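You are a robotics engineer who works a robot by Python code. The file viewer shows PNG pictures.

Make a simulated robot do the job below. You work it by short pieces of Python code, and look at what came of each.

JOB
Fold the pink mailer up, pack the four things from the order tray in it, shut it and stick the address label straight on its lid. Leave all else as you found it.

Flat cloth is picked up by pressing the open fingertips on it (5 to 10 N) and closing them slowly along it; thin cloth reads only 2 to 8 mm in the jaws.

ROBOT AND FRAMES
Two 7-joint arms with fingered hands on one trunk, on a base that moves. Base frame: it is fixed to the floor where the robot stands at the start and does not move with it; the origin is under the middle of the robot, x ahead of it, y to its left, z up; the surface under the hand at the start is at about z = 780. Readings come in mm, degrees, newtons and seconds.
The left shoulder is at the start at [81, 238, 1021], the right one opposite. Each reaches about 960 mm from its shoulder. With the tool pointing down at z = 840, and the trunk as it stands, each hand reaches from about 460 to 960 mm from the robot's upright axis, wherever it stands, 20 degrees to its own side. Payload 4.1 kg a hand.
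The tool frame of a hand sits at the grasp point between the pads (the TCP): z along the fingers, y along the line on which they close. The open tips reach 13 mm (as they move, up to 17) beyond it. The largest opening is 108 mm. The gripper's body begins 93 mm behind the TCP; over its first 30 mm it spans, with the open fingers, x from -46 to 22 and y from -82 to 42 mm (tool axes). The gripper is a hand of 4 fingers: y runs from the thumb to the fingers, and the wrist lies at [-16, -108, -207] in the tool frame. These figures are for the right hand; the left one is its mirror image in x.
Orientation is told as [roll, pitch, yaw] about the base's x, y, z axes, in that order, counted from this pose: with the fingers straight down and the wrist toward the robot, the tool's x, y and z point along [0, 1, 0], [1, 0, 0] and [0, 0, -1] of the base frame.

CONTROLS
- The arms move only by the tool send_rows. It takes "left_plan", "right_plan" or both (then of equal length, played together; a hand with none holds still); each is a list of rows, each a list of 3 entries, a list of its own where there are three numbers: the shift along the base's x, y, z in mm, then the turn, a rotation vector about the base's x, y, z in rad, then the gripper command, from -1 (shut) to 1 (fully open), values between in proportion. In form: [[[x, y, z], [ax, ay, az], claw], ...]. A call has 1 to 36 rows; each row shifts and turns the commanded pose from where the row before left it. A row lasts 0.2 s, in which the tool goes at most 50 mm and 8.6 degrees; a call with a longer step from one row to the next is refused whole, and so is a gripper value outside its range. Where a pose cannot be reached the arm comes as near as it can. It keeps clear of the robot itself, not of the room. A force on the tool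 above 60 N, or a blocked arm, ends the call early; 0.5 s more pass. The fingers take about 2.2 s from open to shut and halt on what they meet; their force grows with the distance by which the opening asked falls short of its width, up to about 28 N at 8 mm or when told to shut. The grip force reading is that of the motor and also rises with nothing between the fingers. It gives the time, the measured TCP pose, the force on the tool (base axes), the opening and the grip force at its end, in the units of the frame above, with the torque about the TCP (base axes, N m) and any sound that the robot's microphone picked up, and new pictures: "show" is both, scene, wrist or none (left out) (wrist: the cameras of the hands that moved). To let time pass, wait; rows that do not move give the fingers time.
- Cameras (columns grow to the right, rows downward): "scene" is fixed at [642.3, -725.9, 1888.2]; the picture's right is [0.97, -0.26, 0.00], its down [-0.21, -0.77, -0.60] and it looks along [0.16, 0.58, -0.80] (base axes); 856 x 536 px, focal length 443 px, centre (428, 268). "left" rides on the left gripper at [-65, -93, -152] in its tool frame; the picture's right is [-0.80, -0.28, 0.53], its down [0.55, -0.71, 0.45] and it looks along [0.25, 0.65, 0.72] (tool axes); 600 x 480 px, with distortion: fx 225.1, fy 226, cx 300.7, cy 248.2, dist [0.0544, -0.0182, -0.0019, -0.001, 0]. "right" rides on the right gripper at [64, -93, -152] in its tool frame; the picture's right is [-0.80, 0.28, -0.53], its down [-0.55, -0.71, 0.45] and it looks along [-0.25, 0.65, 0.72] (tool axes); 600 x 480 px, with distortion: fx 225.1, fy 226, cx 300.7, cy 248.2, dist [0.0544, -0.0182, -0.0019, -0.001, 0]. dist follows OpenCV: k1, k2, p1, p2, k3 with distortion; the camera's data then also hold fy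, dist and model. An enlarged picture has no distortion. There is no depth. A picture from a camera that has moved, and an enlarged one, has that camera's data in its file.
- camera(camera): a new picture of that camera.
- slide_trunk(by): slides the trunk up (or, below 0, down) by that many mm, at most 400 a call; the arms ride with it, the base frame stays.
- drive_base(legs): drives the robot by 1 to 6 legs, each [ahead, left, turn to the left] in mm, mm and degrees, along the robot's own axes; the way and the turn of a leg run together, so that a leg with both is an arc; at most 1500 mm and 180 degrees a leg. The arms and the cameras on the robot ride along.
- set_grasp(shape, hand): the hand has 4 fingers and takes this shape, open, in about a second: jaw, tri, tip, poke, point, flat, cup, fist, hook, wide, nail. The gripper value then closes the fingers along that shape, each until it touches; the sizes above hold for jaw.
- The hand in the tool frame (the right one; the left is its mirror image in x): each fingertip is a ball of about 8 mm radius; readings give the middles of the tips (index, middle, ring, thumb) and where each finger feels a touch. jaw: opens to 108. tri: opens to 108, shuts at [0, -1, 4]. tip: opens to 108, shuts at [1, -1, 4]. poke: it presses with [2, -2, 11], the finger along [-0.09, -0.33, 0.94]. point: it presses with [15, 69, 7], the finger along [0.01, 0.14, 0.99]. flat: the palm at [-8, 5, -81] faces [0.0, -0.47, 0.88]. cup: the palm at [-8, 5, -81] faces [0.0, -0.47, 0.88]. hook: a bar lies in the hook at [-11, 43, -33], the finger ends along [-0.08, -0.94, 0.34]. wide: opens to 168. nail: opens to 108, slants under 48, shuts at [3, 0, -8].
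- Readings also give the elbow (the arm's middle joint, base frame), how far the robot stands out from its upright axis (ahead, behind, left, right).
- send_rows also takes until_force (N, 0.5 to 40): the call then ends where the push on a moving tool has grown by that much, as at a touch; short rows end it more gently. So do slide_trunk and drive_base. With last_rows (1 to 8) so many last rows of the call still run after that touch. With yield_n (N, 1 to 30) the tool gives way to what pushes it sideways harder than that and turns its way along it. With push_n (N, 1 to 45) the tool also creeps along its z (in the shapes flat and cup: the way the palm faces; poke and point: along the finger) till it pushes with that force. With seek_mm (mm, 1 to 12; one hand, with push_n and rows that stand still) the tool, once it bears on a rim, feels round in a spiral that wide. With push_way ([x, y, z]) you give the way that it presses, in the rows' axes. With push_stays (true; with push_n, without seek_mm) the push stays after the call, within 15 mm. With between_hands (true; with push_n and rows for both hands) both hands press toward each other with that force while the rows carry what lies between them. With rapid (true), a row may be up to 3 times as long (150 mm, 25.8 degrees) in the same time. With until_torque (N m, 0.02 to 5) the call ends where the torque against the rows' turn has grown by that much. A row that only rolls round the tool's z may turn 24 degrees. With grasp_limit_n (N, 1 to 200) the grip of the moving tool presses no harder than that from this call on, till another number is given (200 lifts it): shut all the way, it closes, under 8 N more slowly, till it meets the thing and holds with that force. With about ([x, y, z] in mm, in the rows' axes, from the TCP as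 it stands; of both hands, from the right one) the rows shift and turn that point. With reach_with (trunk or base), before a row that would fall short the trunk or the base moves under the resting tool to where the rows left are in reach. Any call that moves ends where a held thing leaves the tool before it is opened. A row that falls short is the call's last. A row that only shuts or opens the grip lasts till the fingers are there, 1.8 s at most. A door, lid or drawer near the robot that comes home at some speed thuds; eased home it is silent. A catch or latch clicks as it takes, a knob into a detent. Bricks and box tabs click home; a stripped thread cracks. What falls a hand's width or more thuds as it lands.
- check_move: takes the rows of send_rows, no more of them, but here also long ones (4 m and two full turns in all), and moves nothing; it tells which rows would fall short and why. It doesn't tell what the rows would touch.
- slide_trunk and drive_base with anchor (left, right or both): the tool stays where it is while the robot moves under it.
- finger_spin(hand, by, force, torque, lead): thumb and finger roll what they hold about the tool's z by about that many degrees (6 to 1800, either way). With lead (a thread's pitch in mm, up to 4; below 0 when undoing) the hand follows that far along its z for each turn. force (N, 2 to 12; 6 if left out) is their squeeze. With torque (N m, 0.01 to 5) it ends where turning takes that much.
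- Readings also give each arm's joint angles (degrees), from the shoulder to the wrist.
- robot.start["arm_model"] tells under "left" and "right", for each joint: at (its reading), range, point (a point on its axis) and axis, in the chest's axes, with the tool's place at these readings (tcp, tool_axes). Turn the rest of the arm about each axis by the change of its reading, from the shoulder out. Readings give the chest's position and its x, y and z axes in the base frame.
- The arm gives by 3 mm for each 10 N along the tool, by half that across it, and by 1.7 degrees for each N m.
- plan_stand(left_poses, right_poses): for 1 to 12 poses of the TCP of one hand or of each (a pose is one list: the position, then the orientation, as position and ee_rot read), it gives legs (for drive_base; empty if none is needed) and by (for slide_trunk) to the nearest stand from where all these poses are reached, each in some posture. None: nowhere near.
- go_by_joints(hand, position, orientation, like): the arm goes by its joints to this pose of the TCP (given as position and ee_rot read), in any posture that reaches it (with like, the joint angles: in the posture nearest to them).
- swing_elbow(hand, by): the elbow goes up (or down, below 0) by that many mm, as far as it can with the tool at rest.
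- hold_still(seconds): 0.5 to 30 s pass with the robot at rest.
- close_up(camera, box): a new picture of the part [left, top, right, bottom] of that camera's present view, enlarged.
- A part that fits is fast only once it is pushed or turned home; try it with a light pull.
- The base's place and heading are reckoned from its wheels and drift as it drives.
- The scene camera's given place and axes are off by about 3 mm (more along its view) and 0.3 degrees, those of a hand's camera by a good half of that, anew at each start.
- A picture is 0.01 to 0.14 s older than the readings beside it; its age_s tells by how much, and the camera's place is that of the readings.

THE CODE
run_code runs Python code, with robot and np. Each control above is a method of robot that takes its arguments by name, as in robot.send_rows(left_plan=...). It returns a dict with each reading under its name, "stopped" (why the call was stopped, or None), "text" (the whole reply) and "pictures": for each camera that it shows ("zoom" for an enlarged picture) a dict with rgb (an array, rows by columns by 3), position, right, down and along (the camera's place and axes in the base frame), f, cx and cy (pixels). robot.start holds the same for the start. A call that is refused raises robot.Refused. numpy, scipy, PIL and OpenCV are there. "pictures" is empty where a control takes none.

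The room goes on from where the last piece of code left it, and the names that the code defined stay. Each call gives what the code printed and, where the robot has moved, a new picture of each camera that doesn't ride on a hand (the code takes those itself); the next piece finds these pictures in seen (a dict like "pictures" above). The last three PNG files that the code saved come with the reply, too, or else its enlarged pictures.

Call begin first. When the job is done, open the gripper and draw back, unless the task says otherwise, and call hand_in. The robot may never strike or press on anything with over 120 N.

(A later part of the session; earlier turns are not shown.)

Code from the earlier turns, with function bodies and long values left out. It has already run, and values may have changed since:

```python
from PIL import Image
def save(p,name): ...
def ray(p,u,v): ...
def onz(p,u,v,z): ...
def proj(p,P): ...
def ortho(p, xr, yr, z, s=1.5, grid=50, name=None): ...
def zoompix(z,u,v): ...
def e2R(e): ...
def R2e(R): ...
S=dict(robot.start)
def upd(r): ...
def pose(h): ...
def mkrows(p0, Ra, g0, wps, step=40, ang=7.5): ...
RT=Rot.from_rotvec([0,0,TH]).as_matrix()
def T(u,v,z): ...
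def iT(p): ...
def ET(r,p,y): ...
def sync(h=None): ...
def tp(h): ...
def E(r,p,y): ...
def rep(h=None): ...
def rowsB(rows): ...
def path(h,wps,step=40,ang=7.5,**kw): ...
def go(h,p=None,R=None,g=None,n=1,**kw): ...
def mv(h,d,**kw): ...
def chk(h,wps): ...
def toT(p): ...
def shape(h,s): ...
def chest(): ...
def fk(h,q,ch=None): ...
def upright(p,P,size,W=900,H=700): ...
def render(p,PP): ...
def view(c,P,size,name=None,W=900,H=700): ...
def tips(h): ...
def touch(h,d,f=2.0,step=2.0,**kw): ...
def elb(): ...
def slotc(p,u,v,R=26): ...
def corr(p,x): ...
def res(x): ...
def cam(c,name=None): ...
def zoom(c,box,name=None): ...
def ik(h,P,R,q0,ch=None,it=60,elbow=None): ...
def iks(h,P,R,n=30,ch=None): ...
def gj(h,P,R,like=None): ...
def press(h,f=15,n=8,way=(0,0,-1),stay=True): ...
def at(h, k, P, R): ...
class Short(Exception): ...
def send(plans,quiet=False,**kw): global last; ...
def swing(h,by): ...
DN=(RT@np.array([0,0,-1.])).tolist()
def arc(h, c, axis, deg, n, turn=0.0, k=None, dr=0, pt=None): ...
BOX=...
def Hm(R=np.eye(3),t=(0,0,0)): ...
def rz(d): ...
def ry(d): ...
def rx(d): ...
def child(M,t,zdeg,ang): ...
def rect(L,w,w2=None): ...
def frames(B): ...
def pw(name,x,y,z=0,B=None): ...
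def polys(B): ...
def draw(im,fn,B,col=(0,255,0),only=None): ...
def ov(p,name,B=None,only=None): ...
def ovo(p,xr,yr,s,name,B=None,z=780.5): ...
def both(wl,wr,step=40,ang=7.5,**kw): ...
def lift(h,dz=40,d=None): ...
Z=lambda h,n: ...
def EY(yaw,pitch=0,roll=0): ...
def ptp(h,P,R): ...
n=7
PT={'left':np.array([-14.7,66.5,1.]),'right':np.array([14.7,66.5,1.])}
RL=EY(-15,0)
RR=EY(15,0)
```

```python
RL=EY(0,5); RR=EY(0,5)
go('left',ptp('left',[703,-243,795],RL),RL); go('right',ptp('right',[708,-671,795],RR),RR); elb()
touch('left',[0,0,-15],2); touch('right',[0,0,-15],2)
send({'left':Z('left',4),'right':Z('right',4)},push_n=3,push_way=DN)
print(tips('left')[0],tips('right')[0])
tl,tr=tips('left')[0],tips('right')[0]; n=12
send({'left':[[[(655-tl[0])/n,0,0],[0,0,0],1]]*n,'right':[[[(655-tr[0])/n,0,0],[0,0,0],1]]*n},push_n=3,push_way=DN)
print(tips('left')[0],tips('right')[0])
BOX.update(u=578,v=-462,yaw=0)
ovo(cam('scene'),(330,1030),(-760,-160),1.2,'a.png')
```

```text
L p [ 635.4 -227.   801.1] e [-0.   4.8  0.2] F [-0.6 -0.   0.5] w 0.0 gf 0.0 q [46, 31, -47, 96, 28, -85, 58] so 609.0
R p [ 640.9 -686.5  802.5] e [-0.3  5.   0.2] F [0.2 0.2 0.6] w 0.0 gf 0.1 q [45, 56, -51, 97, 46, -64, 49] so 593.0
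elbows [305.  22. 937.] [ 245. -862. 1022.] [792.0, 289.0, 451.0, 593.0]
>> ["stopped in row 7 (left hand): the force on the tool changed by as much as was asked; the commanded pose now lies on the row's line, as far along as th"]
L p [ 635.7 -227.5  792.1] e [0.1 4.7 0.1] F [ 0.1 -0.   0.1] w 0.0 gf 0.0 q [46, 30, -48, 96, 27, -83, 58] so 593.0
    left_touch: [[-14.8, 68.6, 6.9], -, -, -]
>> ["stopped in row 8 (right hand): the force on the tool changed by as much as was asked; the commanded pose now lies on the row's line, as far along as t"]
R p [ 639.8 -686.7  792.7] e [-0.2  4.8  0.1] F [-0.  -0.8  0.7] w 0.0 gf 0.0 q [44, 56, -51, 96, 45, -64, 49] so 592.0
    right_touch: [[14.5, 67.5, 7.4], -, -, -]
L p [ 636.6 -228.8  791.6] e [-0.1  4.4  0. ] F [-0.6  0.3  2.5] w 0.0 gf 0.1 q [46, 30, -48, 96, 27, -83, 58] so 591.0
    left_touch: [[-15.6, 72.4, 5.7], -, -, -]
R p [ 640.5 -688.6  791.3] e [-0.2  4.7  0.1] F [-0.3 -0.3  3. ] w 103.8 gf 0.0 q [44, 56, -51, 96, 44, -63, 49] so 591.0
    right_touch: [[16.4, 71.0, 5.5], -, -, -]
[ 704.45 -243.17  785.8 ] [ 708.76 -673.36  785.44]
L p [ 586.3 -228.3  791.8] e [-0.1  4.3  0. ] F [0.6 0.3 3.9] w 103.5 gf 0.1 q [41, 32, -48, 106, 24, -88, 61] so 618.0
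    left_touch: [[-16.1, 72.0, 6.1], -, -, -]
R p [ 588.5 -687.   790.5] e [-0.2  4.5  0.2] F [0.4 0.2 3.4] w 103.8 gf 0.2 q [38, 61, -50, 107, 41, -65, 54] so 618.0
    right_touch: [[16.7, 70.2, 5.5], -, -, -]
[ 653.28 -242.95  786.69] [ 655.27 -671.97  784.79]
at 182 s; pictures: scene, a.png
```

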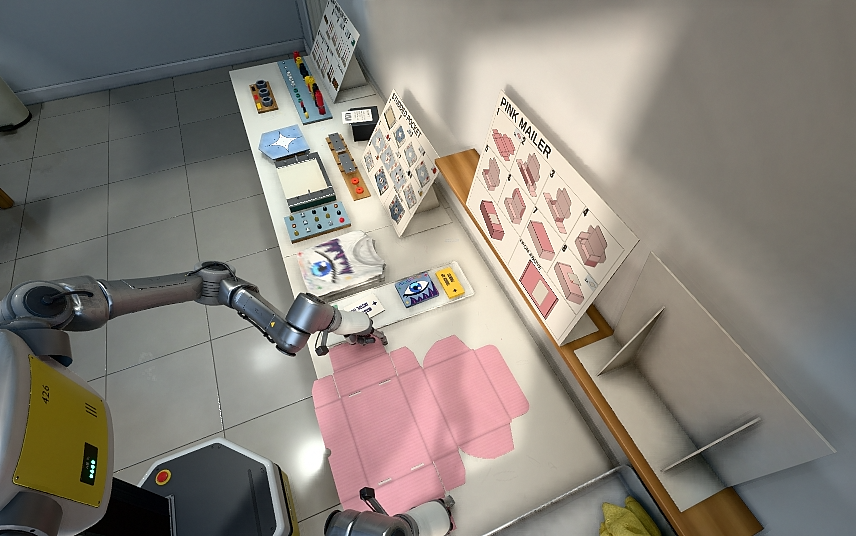

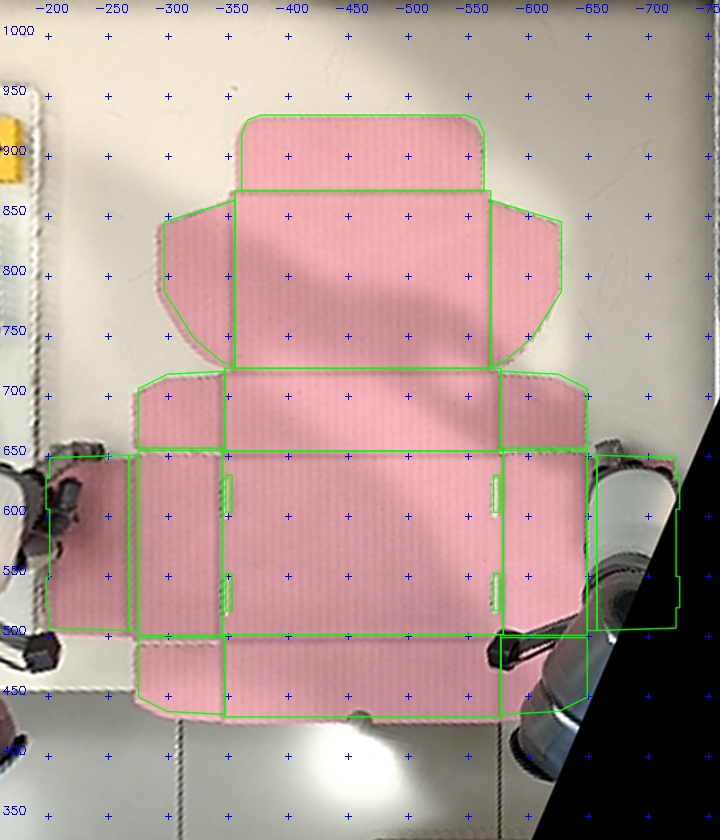

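```python
send({'left':[[[3,0,25],[0,0,0],1]]*2,'right':[[[3,0,25],[0,0,0],1]]*2},quiet=True); sync()
go('right',[540,-620,880],E(0,0,0)); shape('right','nail'); go('right',g=-0.25,n=5)
RL=EY(-75,0)
go('left',ptp('left',[610,-435,830],RL),RL); go('left',ptp('left',[610,-435,795],RL),RL)
touch('left',[0,0,-15],2); press('left',12); print(tips('left')[0]); elb()
ovo(cam('right'),(400,750),(-760,-260),2,'a.png');ovo(cam('left'),(400,750),(-760,-260),2,'b.png')
```

```text
R p [ 540.3 -621.4  880.4] e [-0.2  0.  -0. ] F [ 0.5 -0.2 -1.3] w 0.1 gf 0.1 q [40, 62, -47, 126, 38, -79, 66] so 618.0
right nail [[-0.5, 60.8, 3.4], [-10.1, -5.4, -51.8], [-27.3, -8.6, -59.4], [-7.4, -59.3, 3.3]] None
R p [ 539.3 -617.9  879.9] e [-0.2  0.2  0.1] F [-0.6 -0.4  0.4] w 39.9 gf 0.1 q [40, 62, -47, 126, 38, -80, 66] so 618.0
L p [ 609.7 -367.8  828.3] e [ -0.1   0.3 -75.2] F [ 0.1 -1.   0.6] w 0.0 gf 0.0 q [58, 28, -51, 88, 72, -66, -15] so 618.0
L p [ 607.6 -369.6  792.7] e [ -0.1   0.2 -75. ] F [ 0.3 -0.  -0.1] w 0.0 gf 0.0 q [56, 26, -52, 86, 70, -63, -17] so 618.0
>> ["stopped in row 5 (left hand): the force on the tool changed by as much as was asked; the commanded pose now lies on the row's line, as far along as th"]
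L p [ 609.4 -366.8  789.2] e [ -0.1   0.  -75. ] F [-0.4 -0.7  1.6] w 103.9 gf 0.0 q [56, 26, -52, 86, 71, -63, -18] so 618.0
    left_touch: [[-15.9, 69.3, 5.6], -, -, -]
L p [ 609.5 -366.8  785.8] e [ -0.4  -1.4 -75.2] F [-1.7  2.6 11.4] w 103.9 gf 0.1 q [55, 26, -52, 85, 71, -62, -19] so 617.0
    left_touch: [[-17.1, 71.9, 5.3], -, -, -]
[ 612.7  -435.46  788.24]
elbows [343. -21. 974.] [ 209. -892. 1035.] [737.0, 289.0, 411.0, 617.0]
at 196 s; pictures: scene, a.png, b.png
```

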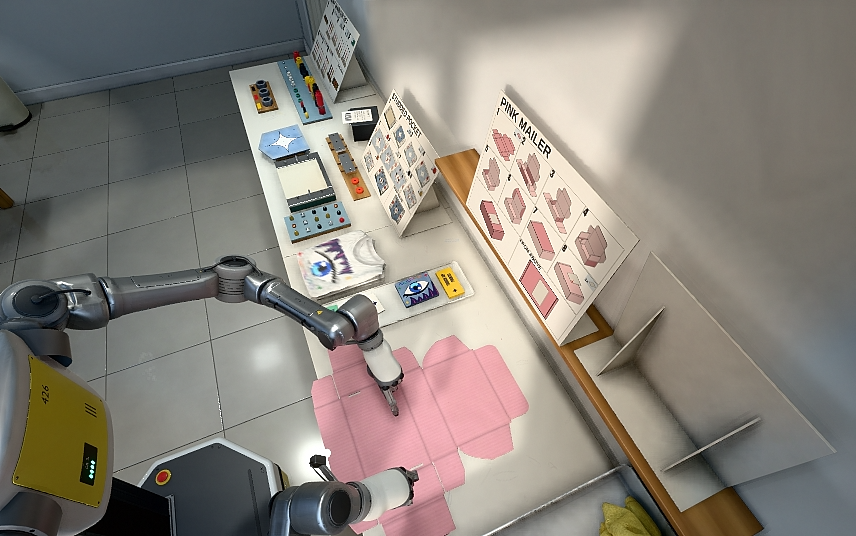

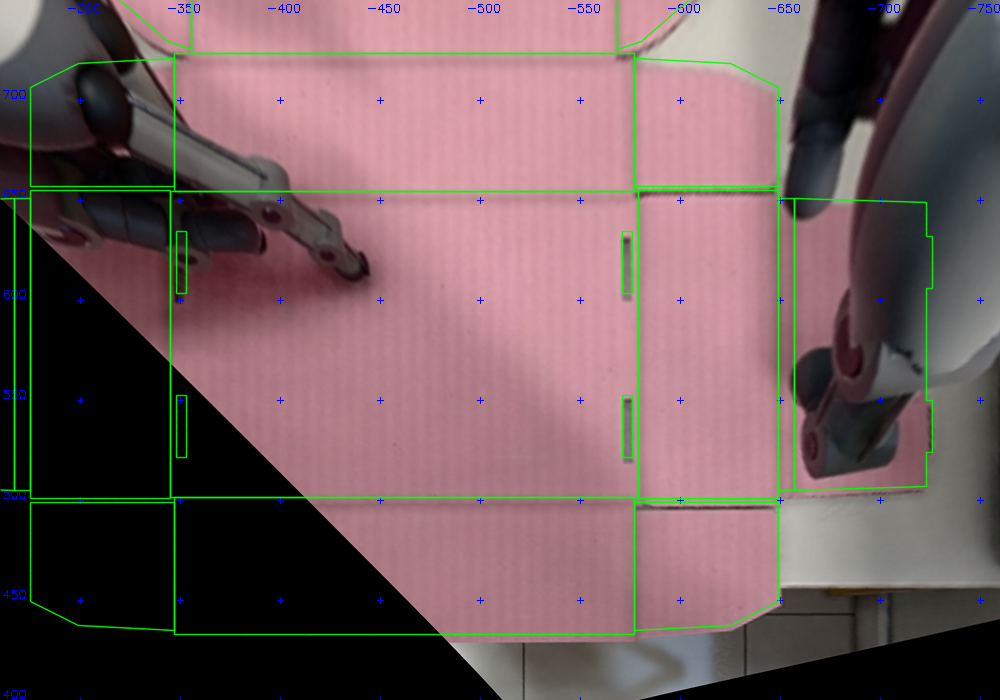

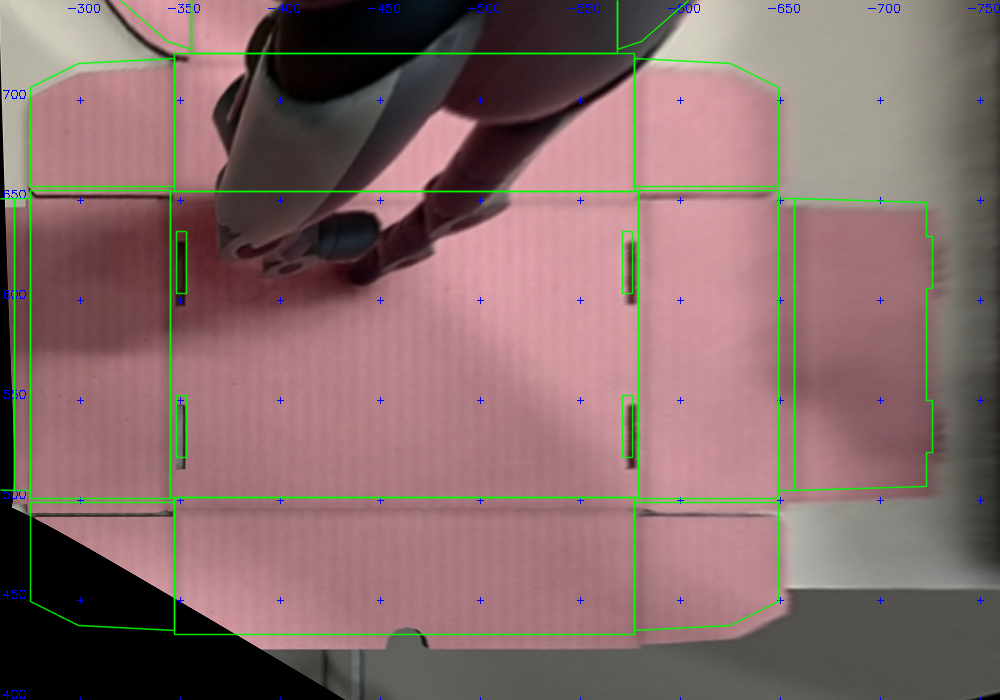

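```python
BOX.update(u=574,v=-462.5,yaw=0.2)
TH_={'right':np.array([-1.6,-27.5,-9.0]),'left':np.array([1.6,-27.5,-9.0])}
def thp(h,P,R): return np.array(P,float)-R@TH_[h]
print(S['right_fingertips'])
R=EY(15,-29)
wp=[(thp('right',[430,-515,850],EY(15,-15)),EY(15,-15),None),(thp('right',[410,-515,800],R),R,None),(thp('right',[410,-515,768],R),R,None),(thp('right',[438,-515,768],R),R,None)]
r=chk('right',wp)
if 'every row' in r['text']:
    path('right',wp[:2]); elb(); path('right',wp[2:3],step=8); print(tips('right')); 
    view('left',[440,-515,780],200,'a.png'); view('right',[440,-515,780],200,'b.png')
```

```text
[[0.8, 28.5, -8.3], [-10.2, -4.0, -50.8], [-27.3, -8.6, -59.4], [-0.8, -28.8, -8.5]]
every row is in reach
right 
R p [ 435.2 -505.7  808. ] e [ -0.4 -28.8  15. ] F [-0.3 -0.2  0.3] w 40.1 gf 0.0 q [13, 50, -58, 133, -25, -60, 72] so 591.0
elbows [343. -21. 976.] [  89. -861.  898.] [737.0, 289.0, 411.0, 591.0]
R p [ 436.7 -506.7  774.5] e [ -0.2 -28.5  14.9] F [ 0.3 -0.  -0.1] w 40.1 gf 0.1 q [10, 49, -58, 128, -29, -55, 74] so 585.0
[[ 456.86 -500.51  795.39]
 [ 412.44 -523.56  817.27]
 [ 408.93 -542.16  822.68]
 [ 408.52 -515.03  768.23]]
at 199 s; pictures: scene, a.png, b.png
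```

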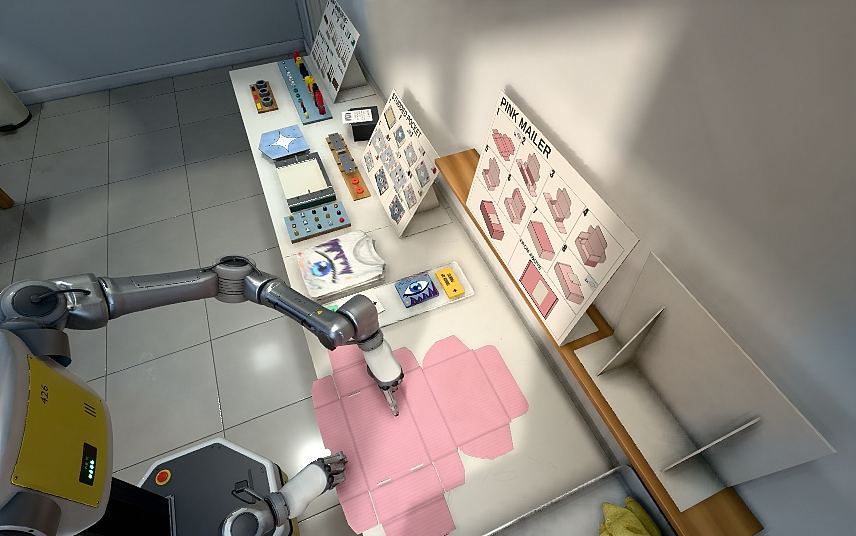

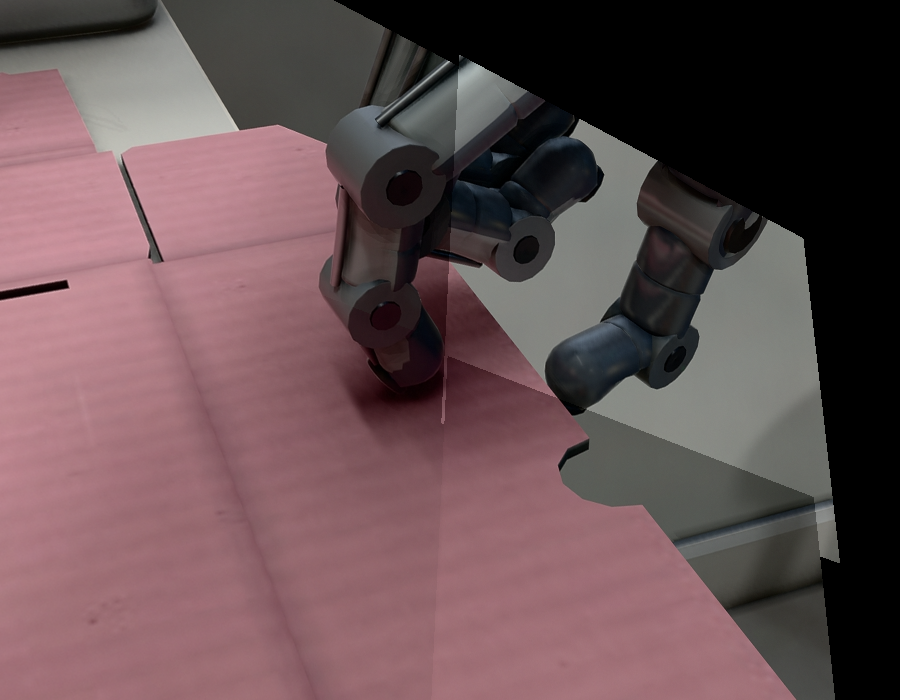

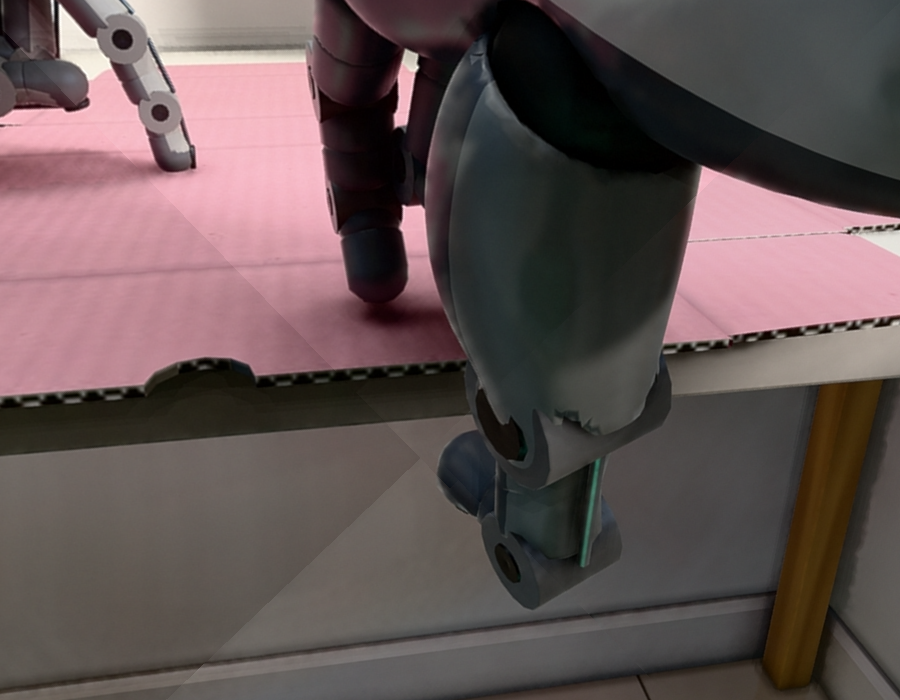

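```python
def wallpt(name,ang,x,y,off=9.3,B=None):
    B=dict(B or BOX); B[name]=ang; return pw(name,x,y,-off,B)
go('right',thp('right',[437,-515,768],R),R,step=8)
def fw(a,r=59):
    Ri=EY(15,-29+min(a,90)/90*24); return (thp('right',wallpt('F',a,r,52),Ri),Ri,None)
for a0,a1 in((0,15),(15,30),(30,60),(60,90)):
    path('right',[fw(a) for a in np.linspace(a0,a1,6)[1:]]+[(None,None,None,3)]); print(a1,tips('right')[3],RT.T@np.array(S['left_contact_force']))
    if np.linalg.norm(S['right_contact_force'])>8: break
B=dict(BOX,F=a1)
ov(view('left',[500,-500,810],300),'a.png',B); ov(view('right',[500,-480,810],300),'b.png',B)
```

```text
R p [ 463.2 -506.6  774.4] e [ -0.3 -28.5  14.9] F [-0.2  0.6  0. ] w 40.1 gf 0.0 q [14, 48, -57, 125, -26, -54, 74] so 582.0
R p [ 465.4 -507.   790.1] e [ -0.2 -25.   14.8] F [-0.8  0.3 -2.7] w 41.2 gf 0.0 q [18, 50, -58, 128, -17, -59, 71] so 585.0
    right_touch: [-, -, -, [-0.5, -25.7, -15.2]]
15 [ 436.92 -515.31  785.63] [-0.78  0.92 12.4 ]
R p [ 469.8 -508.1  801.9] e [ -0.3 -21.2  15. ] F [-2.9 -0.6 -2.7] w 40.5 gf 0.1 q [22, 51, -59, 131, -10, -64, 70] so 587.0
    right_touch: [-, -, -, [-1.2, -25.4, -14.2]]
30 [ 441.11 -516.57  799.41] [-1.28  1.69 12.7 ]
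R p [ 486.3 -507.2  824.2] e [ -0.2 -13.1  15.1] F [-9.6 -2.8 -1.3] w 41.6 gf 0.0 q [31, 52, -58, 132, 8, -71, 66] so 585.0
    right_touch: [-, -, -, [-1.8, -26.0, -13.4]]
60 [ 455.96 -516.14  826.49] [ 4.65  1.48 13.4 ]
at 206 s; pictures: scene, a.png, b.png
```

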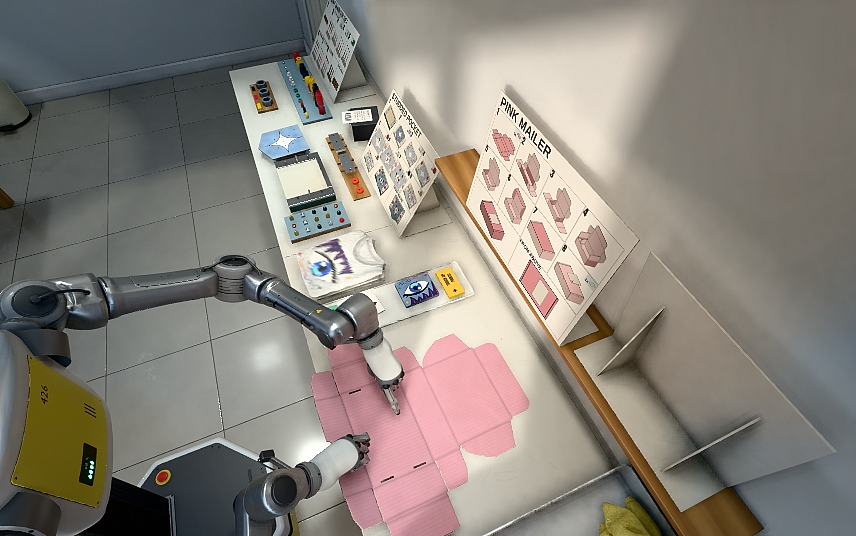

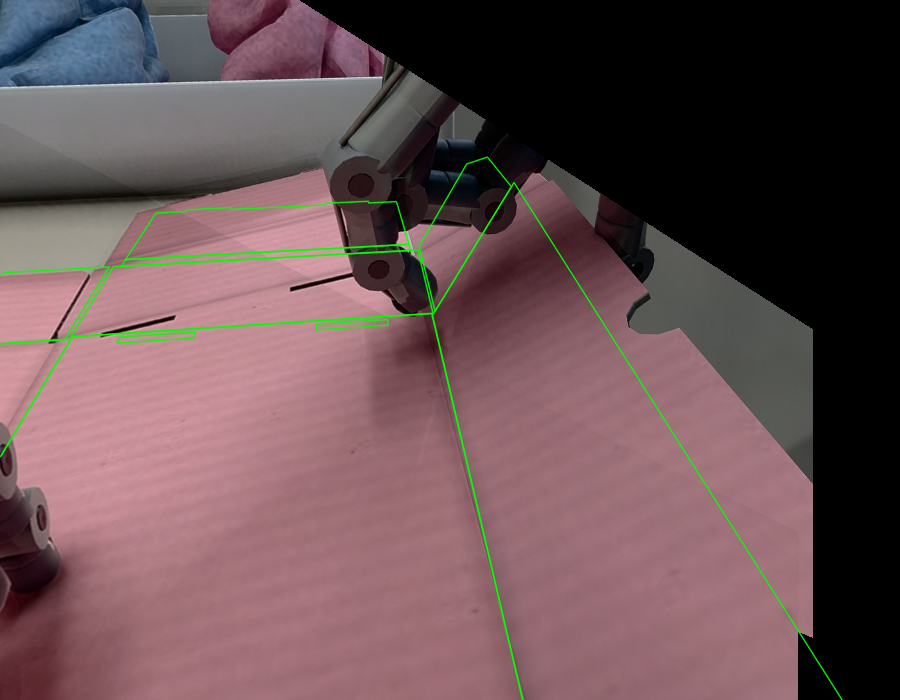

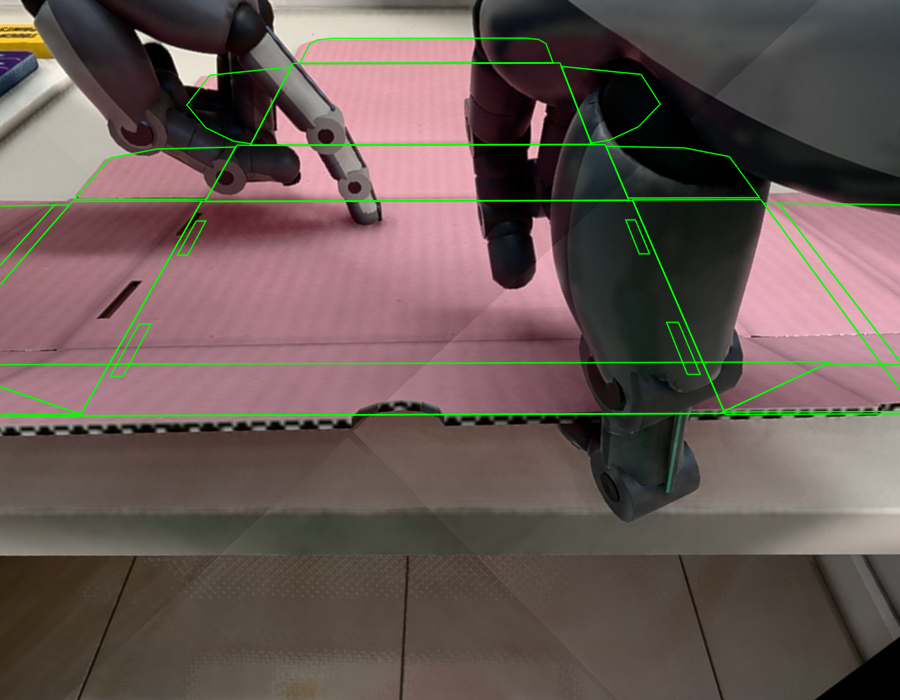

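```python
Ri=EY(15,-20)
path('right',[(thp('right',[440,-515,812],Ri),Ri,None,4),(thp('right',[432,-515,785],EY(15,-27)),EY(15,-27),None,4),(thp('right',[432,-515,768],R),R,None,3)])
lift('left',30)
RL=EY(-100,0)
go('left',ptp('left',[552,-440,810],RL),RL); go('left',ptp('left',[552,-440,795],RL),RL)
touch('left',[0,0,-15],2); press('left',14); print(tips('left')[0]); elb()
ov(view('left',[500,-500,790],300),'a.png'); ov(view('right',[500,-480,790],300),'b.png')
```

```text
R p [ 457.5 -506.6  773.7] e [ -0.2 -29.1  15. ] F [-0.4 -0.7  0.7] w 40.4 gf 0.0 q [13, 48, -57, 125, -27, -54, 74] so 583.0
L p [ 609.9 -366.7  813.4] e [ -0.1  -0.2 -74.8] F [ 0.4  0.2 -0.3] w 103.8 gf 0.1 q [57, 27, -51, 87, 71, -64, -16] so 584.0
L p [ 578.3 -377.8  811.2] e [   0.1    0.1 -100.2] F [ 0.5 -0.9  0.7] w 0.0 gf 0.1 q [60, 25, -51, 82, 87, -73, -43] so 583.0
L p [ 577.1 -379.1  795.9] e [   0.     0.2 -100.1] F [-0.4  0.7  0.5] w 0.0 gf 0.1 q [59, 25, -52, 81, 86, -72, -44] so 584.0
>> ["stopped in row 6 (left hand): the force on the tool changed by as much as was asked; the commanded pose now lies on the row's line, as far along as th"]
L p [ 578.5 -377.6  789.2] e [   0.     0.  -100.1] F [ 0.6 -0.2  2.1] w 0.0 gf 0.1 q [59, 24, -52, 80, 86, -72, -45] so 583.0
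    left_touch: [[-14.9, 67.9, 5.5], -, -, -]
L p [ 578.4 -377.3  785.5] e [  -0.2   -1.7 -100.2] F [ 0.  1. 13.] w 0.0 gf 0.0 q [58, 24, -51, 79, 87, -71, -47] so 583.0
    left_touch: [[-17.3, 71.7, 5.1], -, -, -]
[ 551.58 -441.28  788.36]
elbows [353. -40. 988.] [  92. -854.  887.] [741.0, 289.0, 392.0, 583.0]
at 216 s; pictures: scene, a.png, b.png
```

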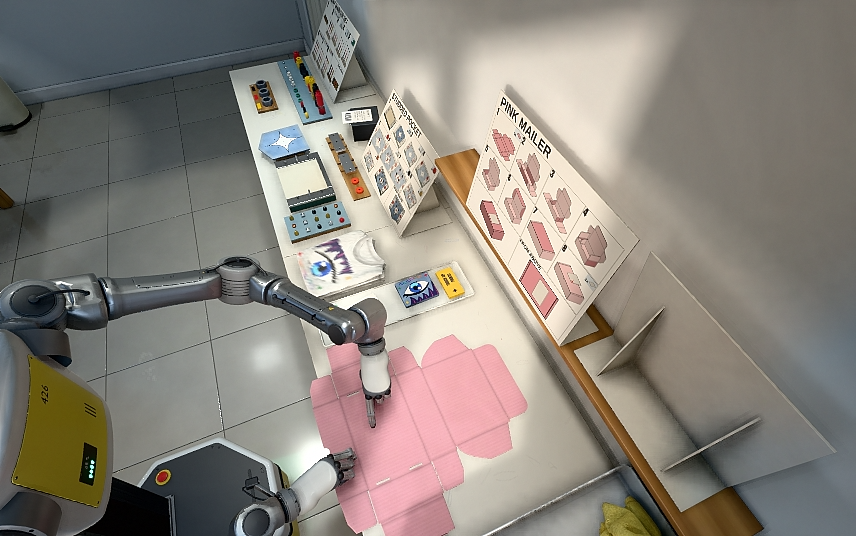

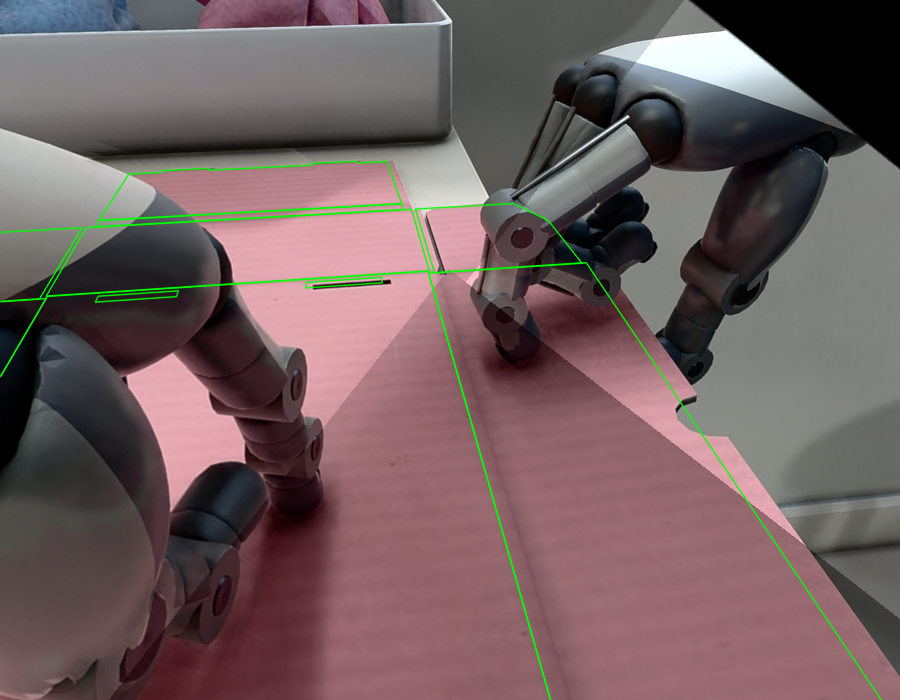

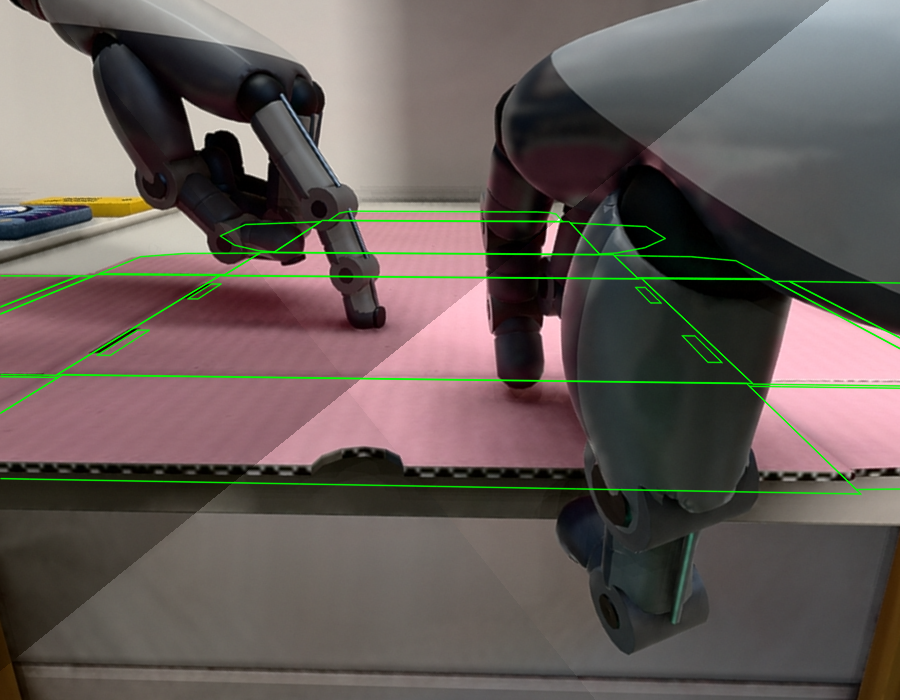

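```python
BOX.update(u=570,v=-461.5)
for a0,a1 in((0,20),(20,40),(40,65),(65,90)):
    path('right',[fw(a,60) for a in np.linspace(a0,a1,6)[1:]]+[(None,None,None,3)]); print(a1,tips('right')[3],RT.T@np.array(S['left_contact_force']))
    if np.linalg.norm(S['right_contact_force'])>8: break
B=dict(BOX,F=a1)
ov(view('left',[500,-500,810],300),'a.png',B); ov(view('right',[500,-480,810],300),'b.png',B)
```

```text
R p [ 459.7 -507.5  794.7] e [ -0.2 -23.7  15. ] F [-0.6  0.3 -3.5] w 41.1 gf 0.0 q [18, 50, -58, 130, -15, -62, 70] so 587.0
    right_touch: [-, -, -, [-2.6, -25.5, -14.9]]
20 [ 430.25 -516.09  790.95] [-0.76  2.53 13.7 ]
R p [ 467.2 -505.7  812.1] e [ -0.3 -18.5  15.2] F [-1.5 -1.9 -5.1] w 40.6 gf 0.1 q [24, 51, -58, 133, -4, -68, 68] so 587.0
    right_touch: [-, -, -, [-1.7, -24.7, -12.4]]
40 [ 437.58 -514.45  811.15] [-1.76  1.15 13.9 ]
R p [ 483.9 -505.9  827.9] e [ -0.3 -11.8  14.9] F [-2.2 -0.8 -4.2] w 40.4 gf 0.2 q [32, 52, -58, 133, 10, -73, 66] so 584.0
    right_touch: [-, -, -, [-1.3, -21.4, -10.9]]
65 [ 456.44 -513.88  831.03] [-0.33  1.26 15.2 ]
R p [ 510.3 -505.5  834.2] e [-0.3 -5.3 15.2] F [-3.8 -1.6 -2.4] w 40.5 gf 0.1 q [39, 52, -56, 129, 23, -75, 63] so 573.0
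    right_touch: [-, -, -, [-2.9, -22.0, -9.0]]
90 [ 482.64 -513.81  840.77] [ 0.36  1.16 13.5 ]
at 223 s; pictures: scene, a.png, b.png
```

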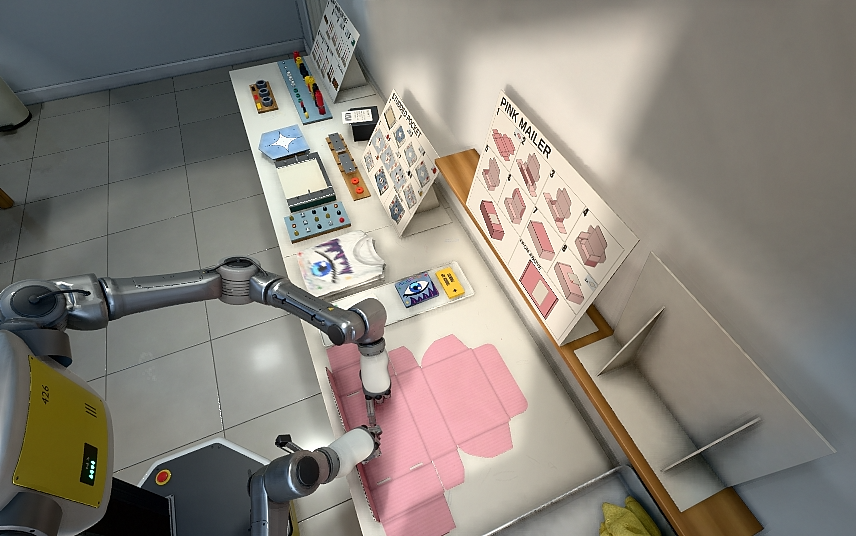

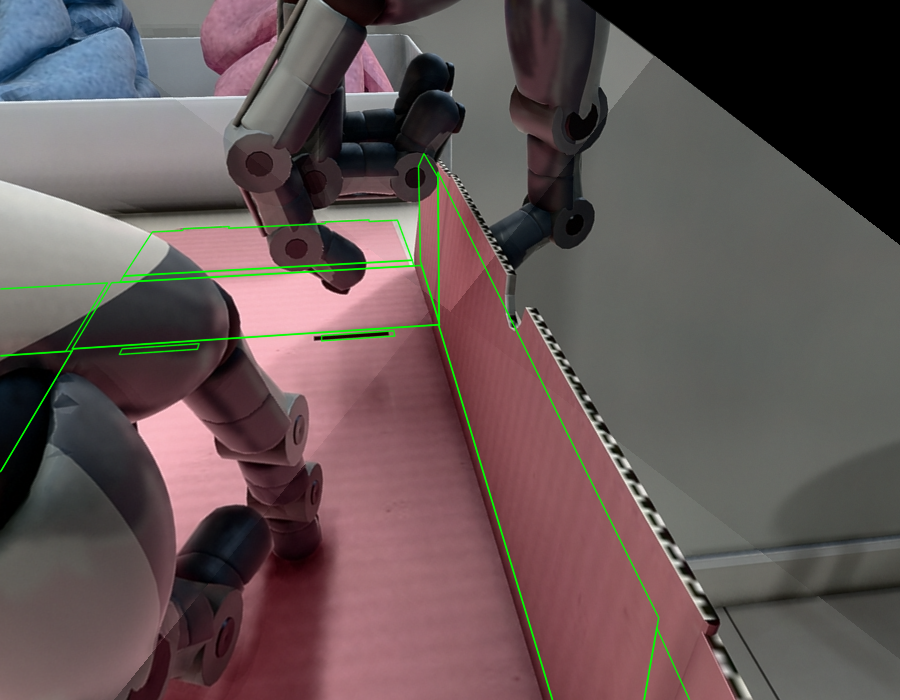

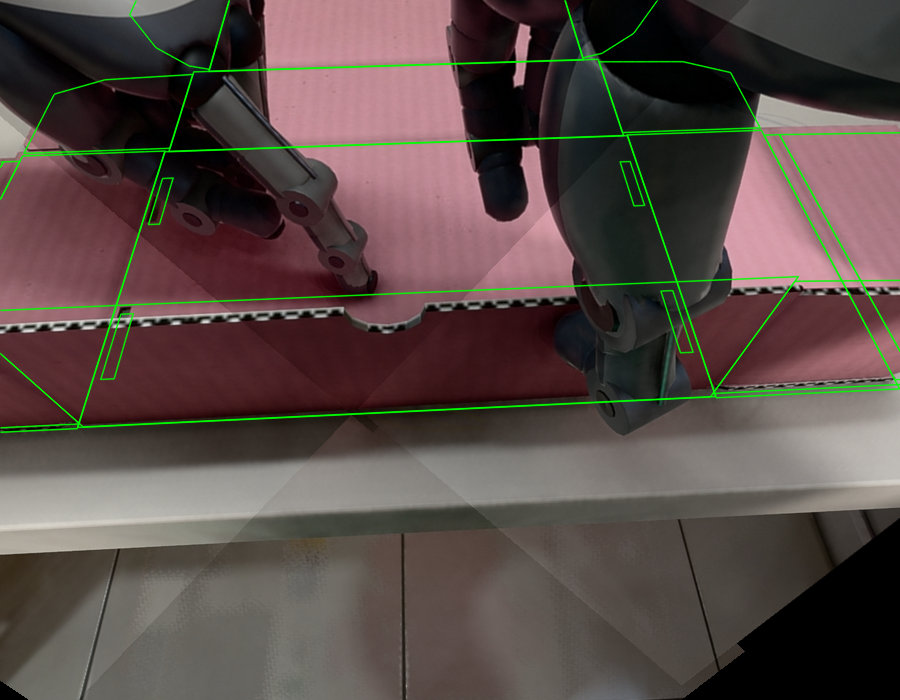

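```python
path('right',[fw(a,60) for a in (80,70,60,50)]+[(None,None,None,3)])
def multi(p,name,key,vals,B=None,only=None):
    im=p['rgb']; cols=[(0,255,0),(0,128,255),(255,255,0),(255,0,0),(255,255,255)]
    for v,c in zip(vals,cols): im=draw(im,lambda P:proj(p,P),dict(B or BOX,**{key:v}),c,only or [key])
    Image.fromarray(im).save(name)
multi(view('left',[490,-480,810],260),'a.png','F',[50,60,70])
```

```text
R p [ 474.4 -505.4  819.3] e [ -0.2 -15.6  15.2] F [-0.2 -0.3  1. ] w 40.1 gf 0.2 q [28, 52, -58, 133, 2, -70, 67] so 587.0
at 225 s; pictures: scene, a.png
```

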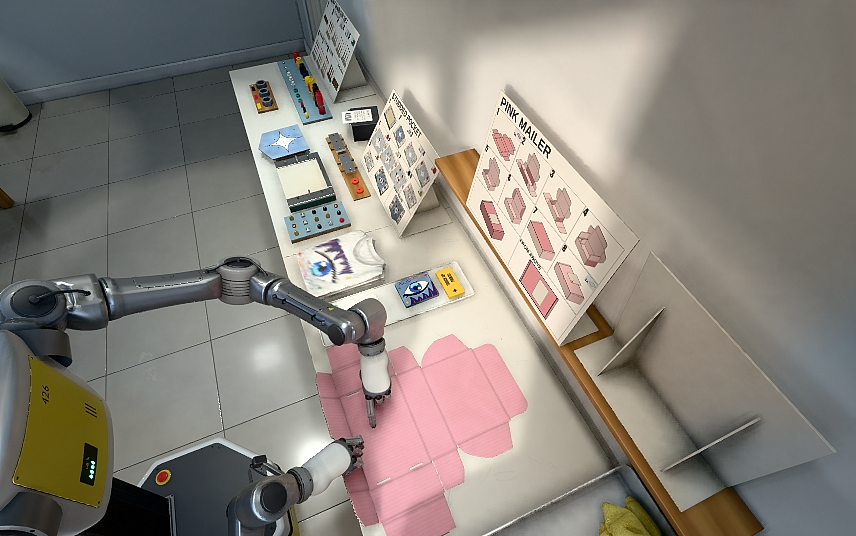

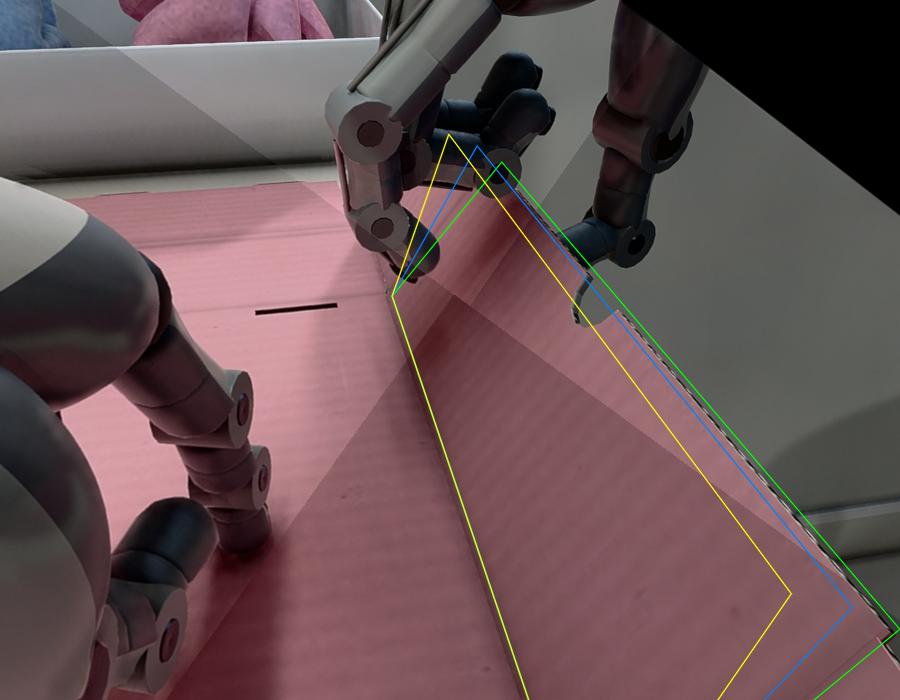

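```python
lift('left',25)
go('left',ptp('left',[577,-440,805],RL),RL); go('left',ptp('left',[577,-440,795],RL),RL,quiet=True)
touch('left',[0,0,-15],2,quiet=True); press('left',16); print(tips('left')[0])
def fw(a,r=59):
    Ri=EY(15,-29+min(a,120)/90*24); return (thp('right',wallpt('F',a,r,52),Ri),Ri,None)
for a0,a1 in((50,95),(95,115),(115,138)):
    path('right',[fw(a,58) for a in np.linspace(a0,a1,7)[1:]]+[(None,None,None,3)]); print(a1,tips('right')[3],RT.T@np.array(S['left_contact_force']))
    if np.linalg.norm(S['right_contact_force'])>9: break
multi(view('left',[510,-480,810],260),'a.png','F',[120,130,140])
path('right',[fw(a,58) for a in np.linspace(a1,70,10)[1:]]+[(None,None,None,3)])
multi(view('left',[510,-480,810],260),'b.png','F',[80,90,100])
```

```text
L p [ 578.7 -376.3  804.8] e [   0.    0. -100.] F [ 0.3  0.4 -0.3] w 104.0 gf 0.0 q [60, 25, -51, 82, 86, -73, -44] so 587.0
L p [ 602.3 -377.4  807.8] e [  -0.1    0.  -100.1] F [1.  0.5 0.1] w 0.0 gf 0.2 q [62, 23, -50, 75, 88, -74, -48] so 587.0
>> ["stopped in row 6 (left hand): the force on the tool changed by as much as was asked; the commanded pose now lies on the row's line, as far along as th"]
L p [ 604.3 -376.   785.3] e [  -0.1   -1.8 -100.1] F [ 0.2  2.6 15.7] w 0.0 gf 0.2 q [60, 22, -49, 72, 88, -72, -52] so 587.0
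    left_touch: [[-17.5, 73.3, 4.7], -, -, -]
[ 577.6  -440.68  788.57]
R p [ 515.  -504.1  832.7] e [-0.3 -3.6 15.1] F [-3.5 -0.7 -0.8] w 41.0 gf 0.0 q [40, 51, -56, 127, 26, -76, 62] so 569.0
    right_touch: [-, -, -, [-3.2, -22.7, -8.6]]
95 [ 486.19 -512.    839.54] [ 1.55  2.41 15.3 ]
R p [ 532.4 -503.1  827.9] e [ 0.   1.8 14.9] F [-4.2  1.5  0.6] w 40.2 gf 0.0 q [44, 50, -56, 122, 34, -77, 60] so 557.0
    right_touch: [-, -, -, [-5.8, -24.0, -0.4]]
115 [ 504.33 -510.73  837.52] [ 1.68  1.18 14.7 ]
R p [ 553.7 -506.2  819.8] e [-0.3  3.2 15.1] F [-5.   1.2  2.1] w 40.9 gf 0.1 q [46, 49, -57, 117, 36, -75, 58] so 548.0
    right_touch: [-, -, -, [-5.8, -24.0, -1.5]]
138 [ 525.85 -513.87  830.13] [ 1.27 -0.28 14.8 ]
R p [ 490.7 -507.   828.8] e [ -0.2 -10.4  15.1] F [0.4 0.  0.1] w 40.5 gf 0.1 q [34, 52, -57, 132, 13, -74, 65] so 581.0
at 240 s; pictures: scene, a.png, b.png
```

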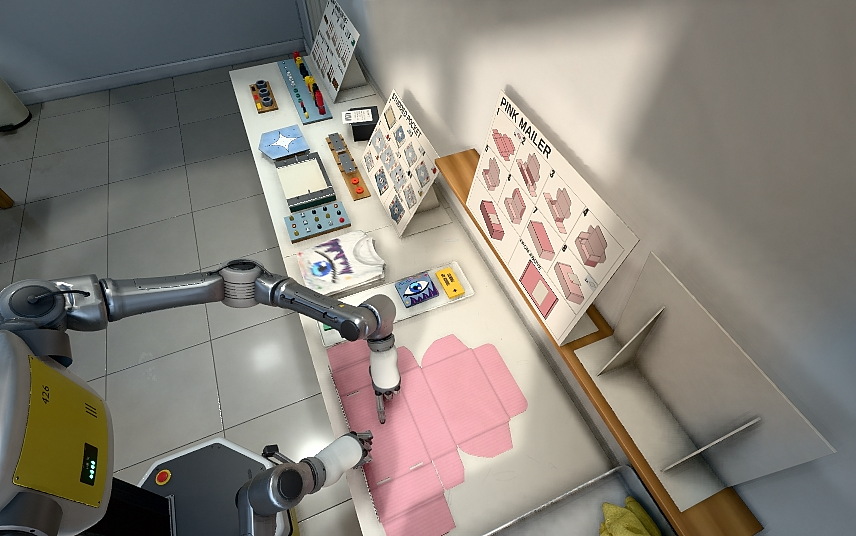

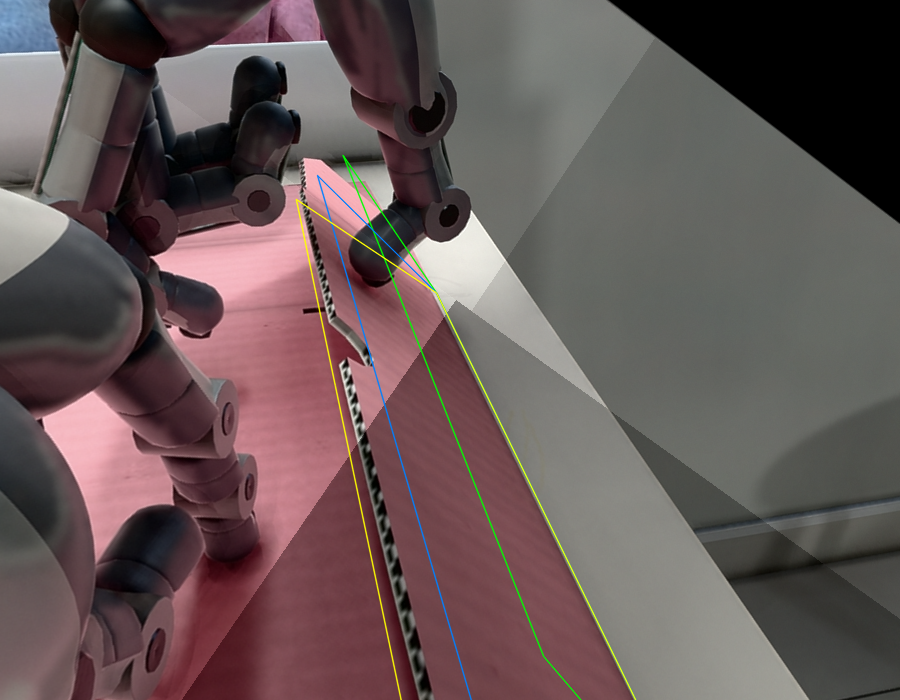

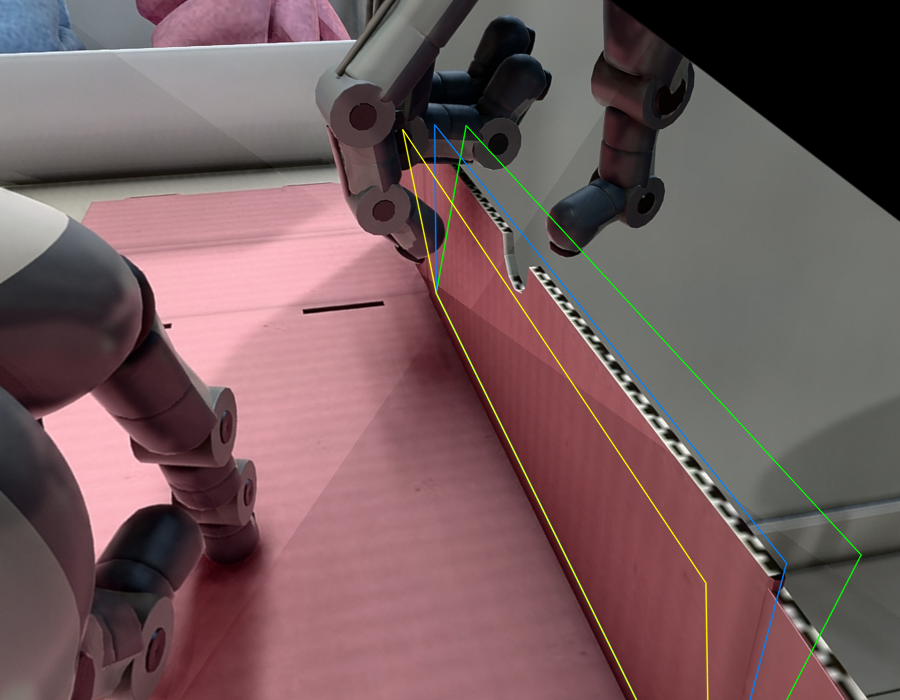

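```python
BOX['F']=90.5
go('right',[505,-540,910],EY(20,-5)); shape('right','poke')
PK={'right':np.array([1.8,0.,3.2]),'left':np.array([-1.8,0.,3.2])}
def pk(h,P,R): return np.array(P,float)-R@PK[h]
def earpt(name,a,r=48,hgt=46,off=9.5):
    s=1 if name[-1]=='L' else -1
    y=s*hgt if name[1]=='F' else -s*hgt
    return wallpt(name,a,r,y,off)
print(earpt('eFR',0),earpt('eFR',90),earpt('eFR',135))
Rr=EY(35,-15)
P0=earpt('eFR',-15)
wp=[(pk('right',P0+[0,0,60],Rr),Rr,None),(pk('right',P0,Rr),Rr,None)]
r=chk('right',wp)
path('right',wp); print(tips('right')); elb()
for a0,a1 in((-10,45),(45,90),(90,135)):
    path('right',[(pk('right',earpt('eFR',a),Rr),Rr,None) for a in np.linspace(a0,a1,7)[1:]]+[(None,None,None,2)])
    if np.linalg.norm(S['right_contact_force'])>7: break
multi(view('left',[520,-560,810],220),'a.png','eFR',[115,125,135])
```

```text
R p [ 502.1 -541.2  911. ] e [-0.2 -5.  20.2] F [-0.4  0.4  0.4] w 40.5 gf 0.0 q [44, 63, -50, 135, 38, -73, 58] so 614.0
right poke [[2.4, 3.4, 5.2], [-9.7, -4.6, -48.4], [-26.8, -7.8, -53.5], [7.0, -1.4, -43.1]] None
[ 484.97 -624.8   826.58] [ 542.33 -586.1   826.08] [ 534.87 -549.4   826.14]
every row is in reach
right 
R p [ 472.1 -621.5  830.1] e [ -0.4 -14.8  35.1] F [-0.6  0.4 -0.7] w 0.0 gf 0.1 q [19, 75, -45, 130, 32, -34, 39] so 674.0
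[[ 470.88 -618.42  827.49]
 [ 463.96 -640.43  878.4 ]
 [ 468.3  -655.77  884.67]
 [ 456.88 -623.95  871.91]]
elbows [365. -60. 997.] [  93. -949. 1044.] [765.0, 289.0, 375.0, 674.0]
R p [ 519.6 -620.8  831.3] e [ -0.3 -14.8  35.2] F [-4.5 -3.9  1.7] w 0.0 gf 0.1 q [27, 72, -49, 123, 38, -33, 36] so 662.0
    right_touch: [[-1.8, 3.0, 3.6], -, -, -]
!! off by right [-4.5 -3.1  3.1]
R p [ 538.2 -591.2  832.3] e [ -0.4 -14.8  35.2] F [-8.3 -6.9  5.3] w 0.0 gf 0.0 q [31, 67, -50, 121, 37, -37, 36] so 645.0
    right_touch: [[-0.2, -5.1, 1.1], -, -, -]
at 249 s; pictures: scene, a.png
```

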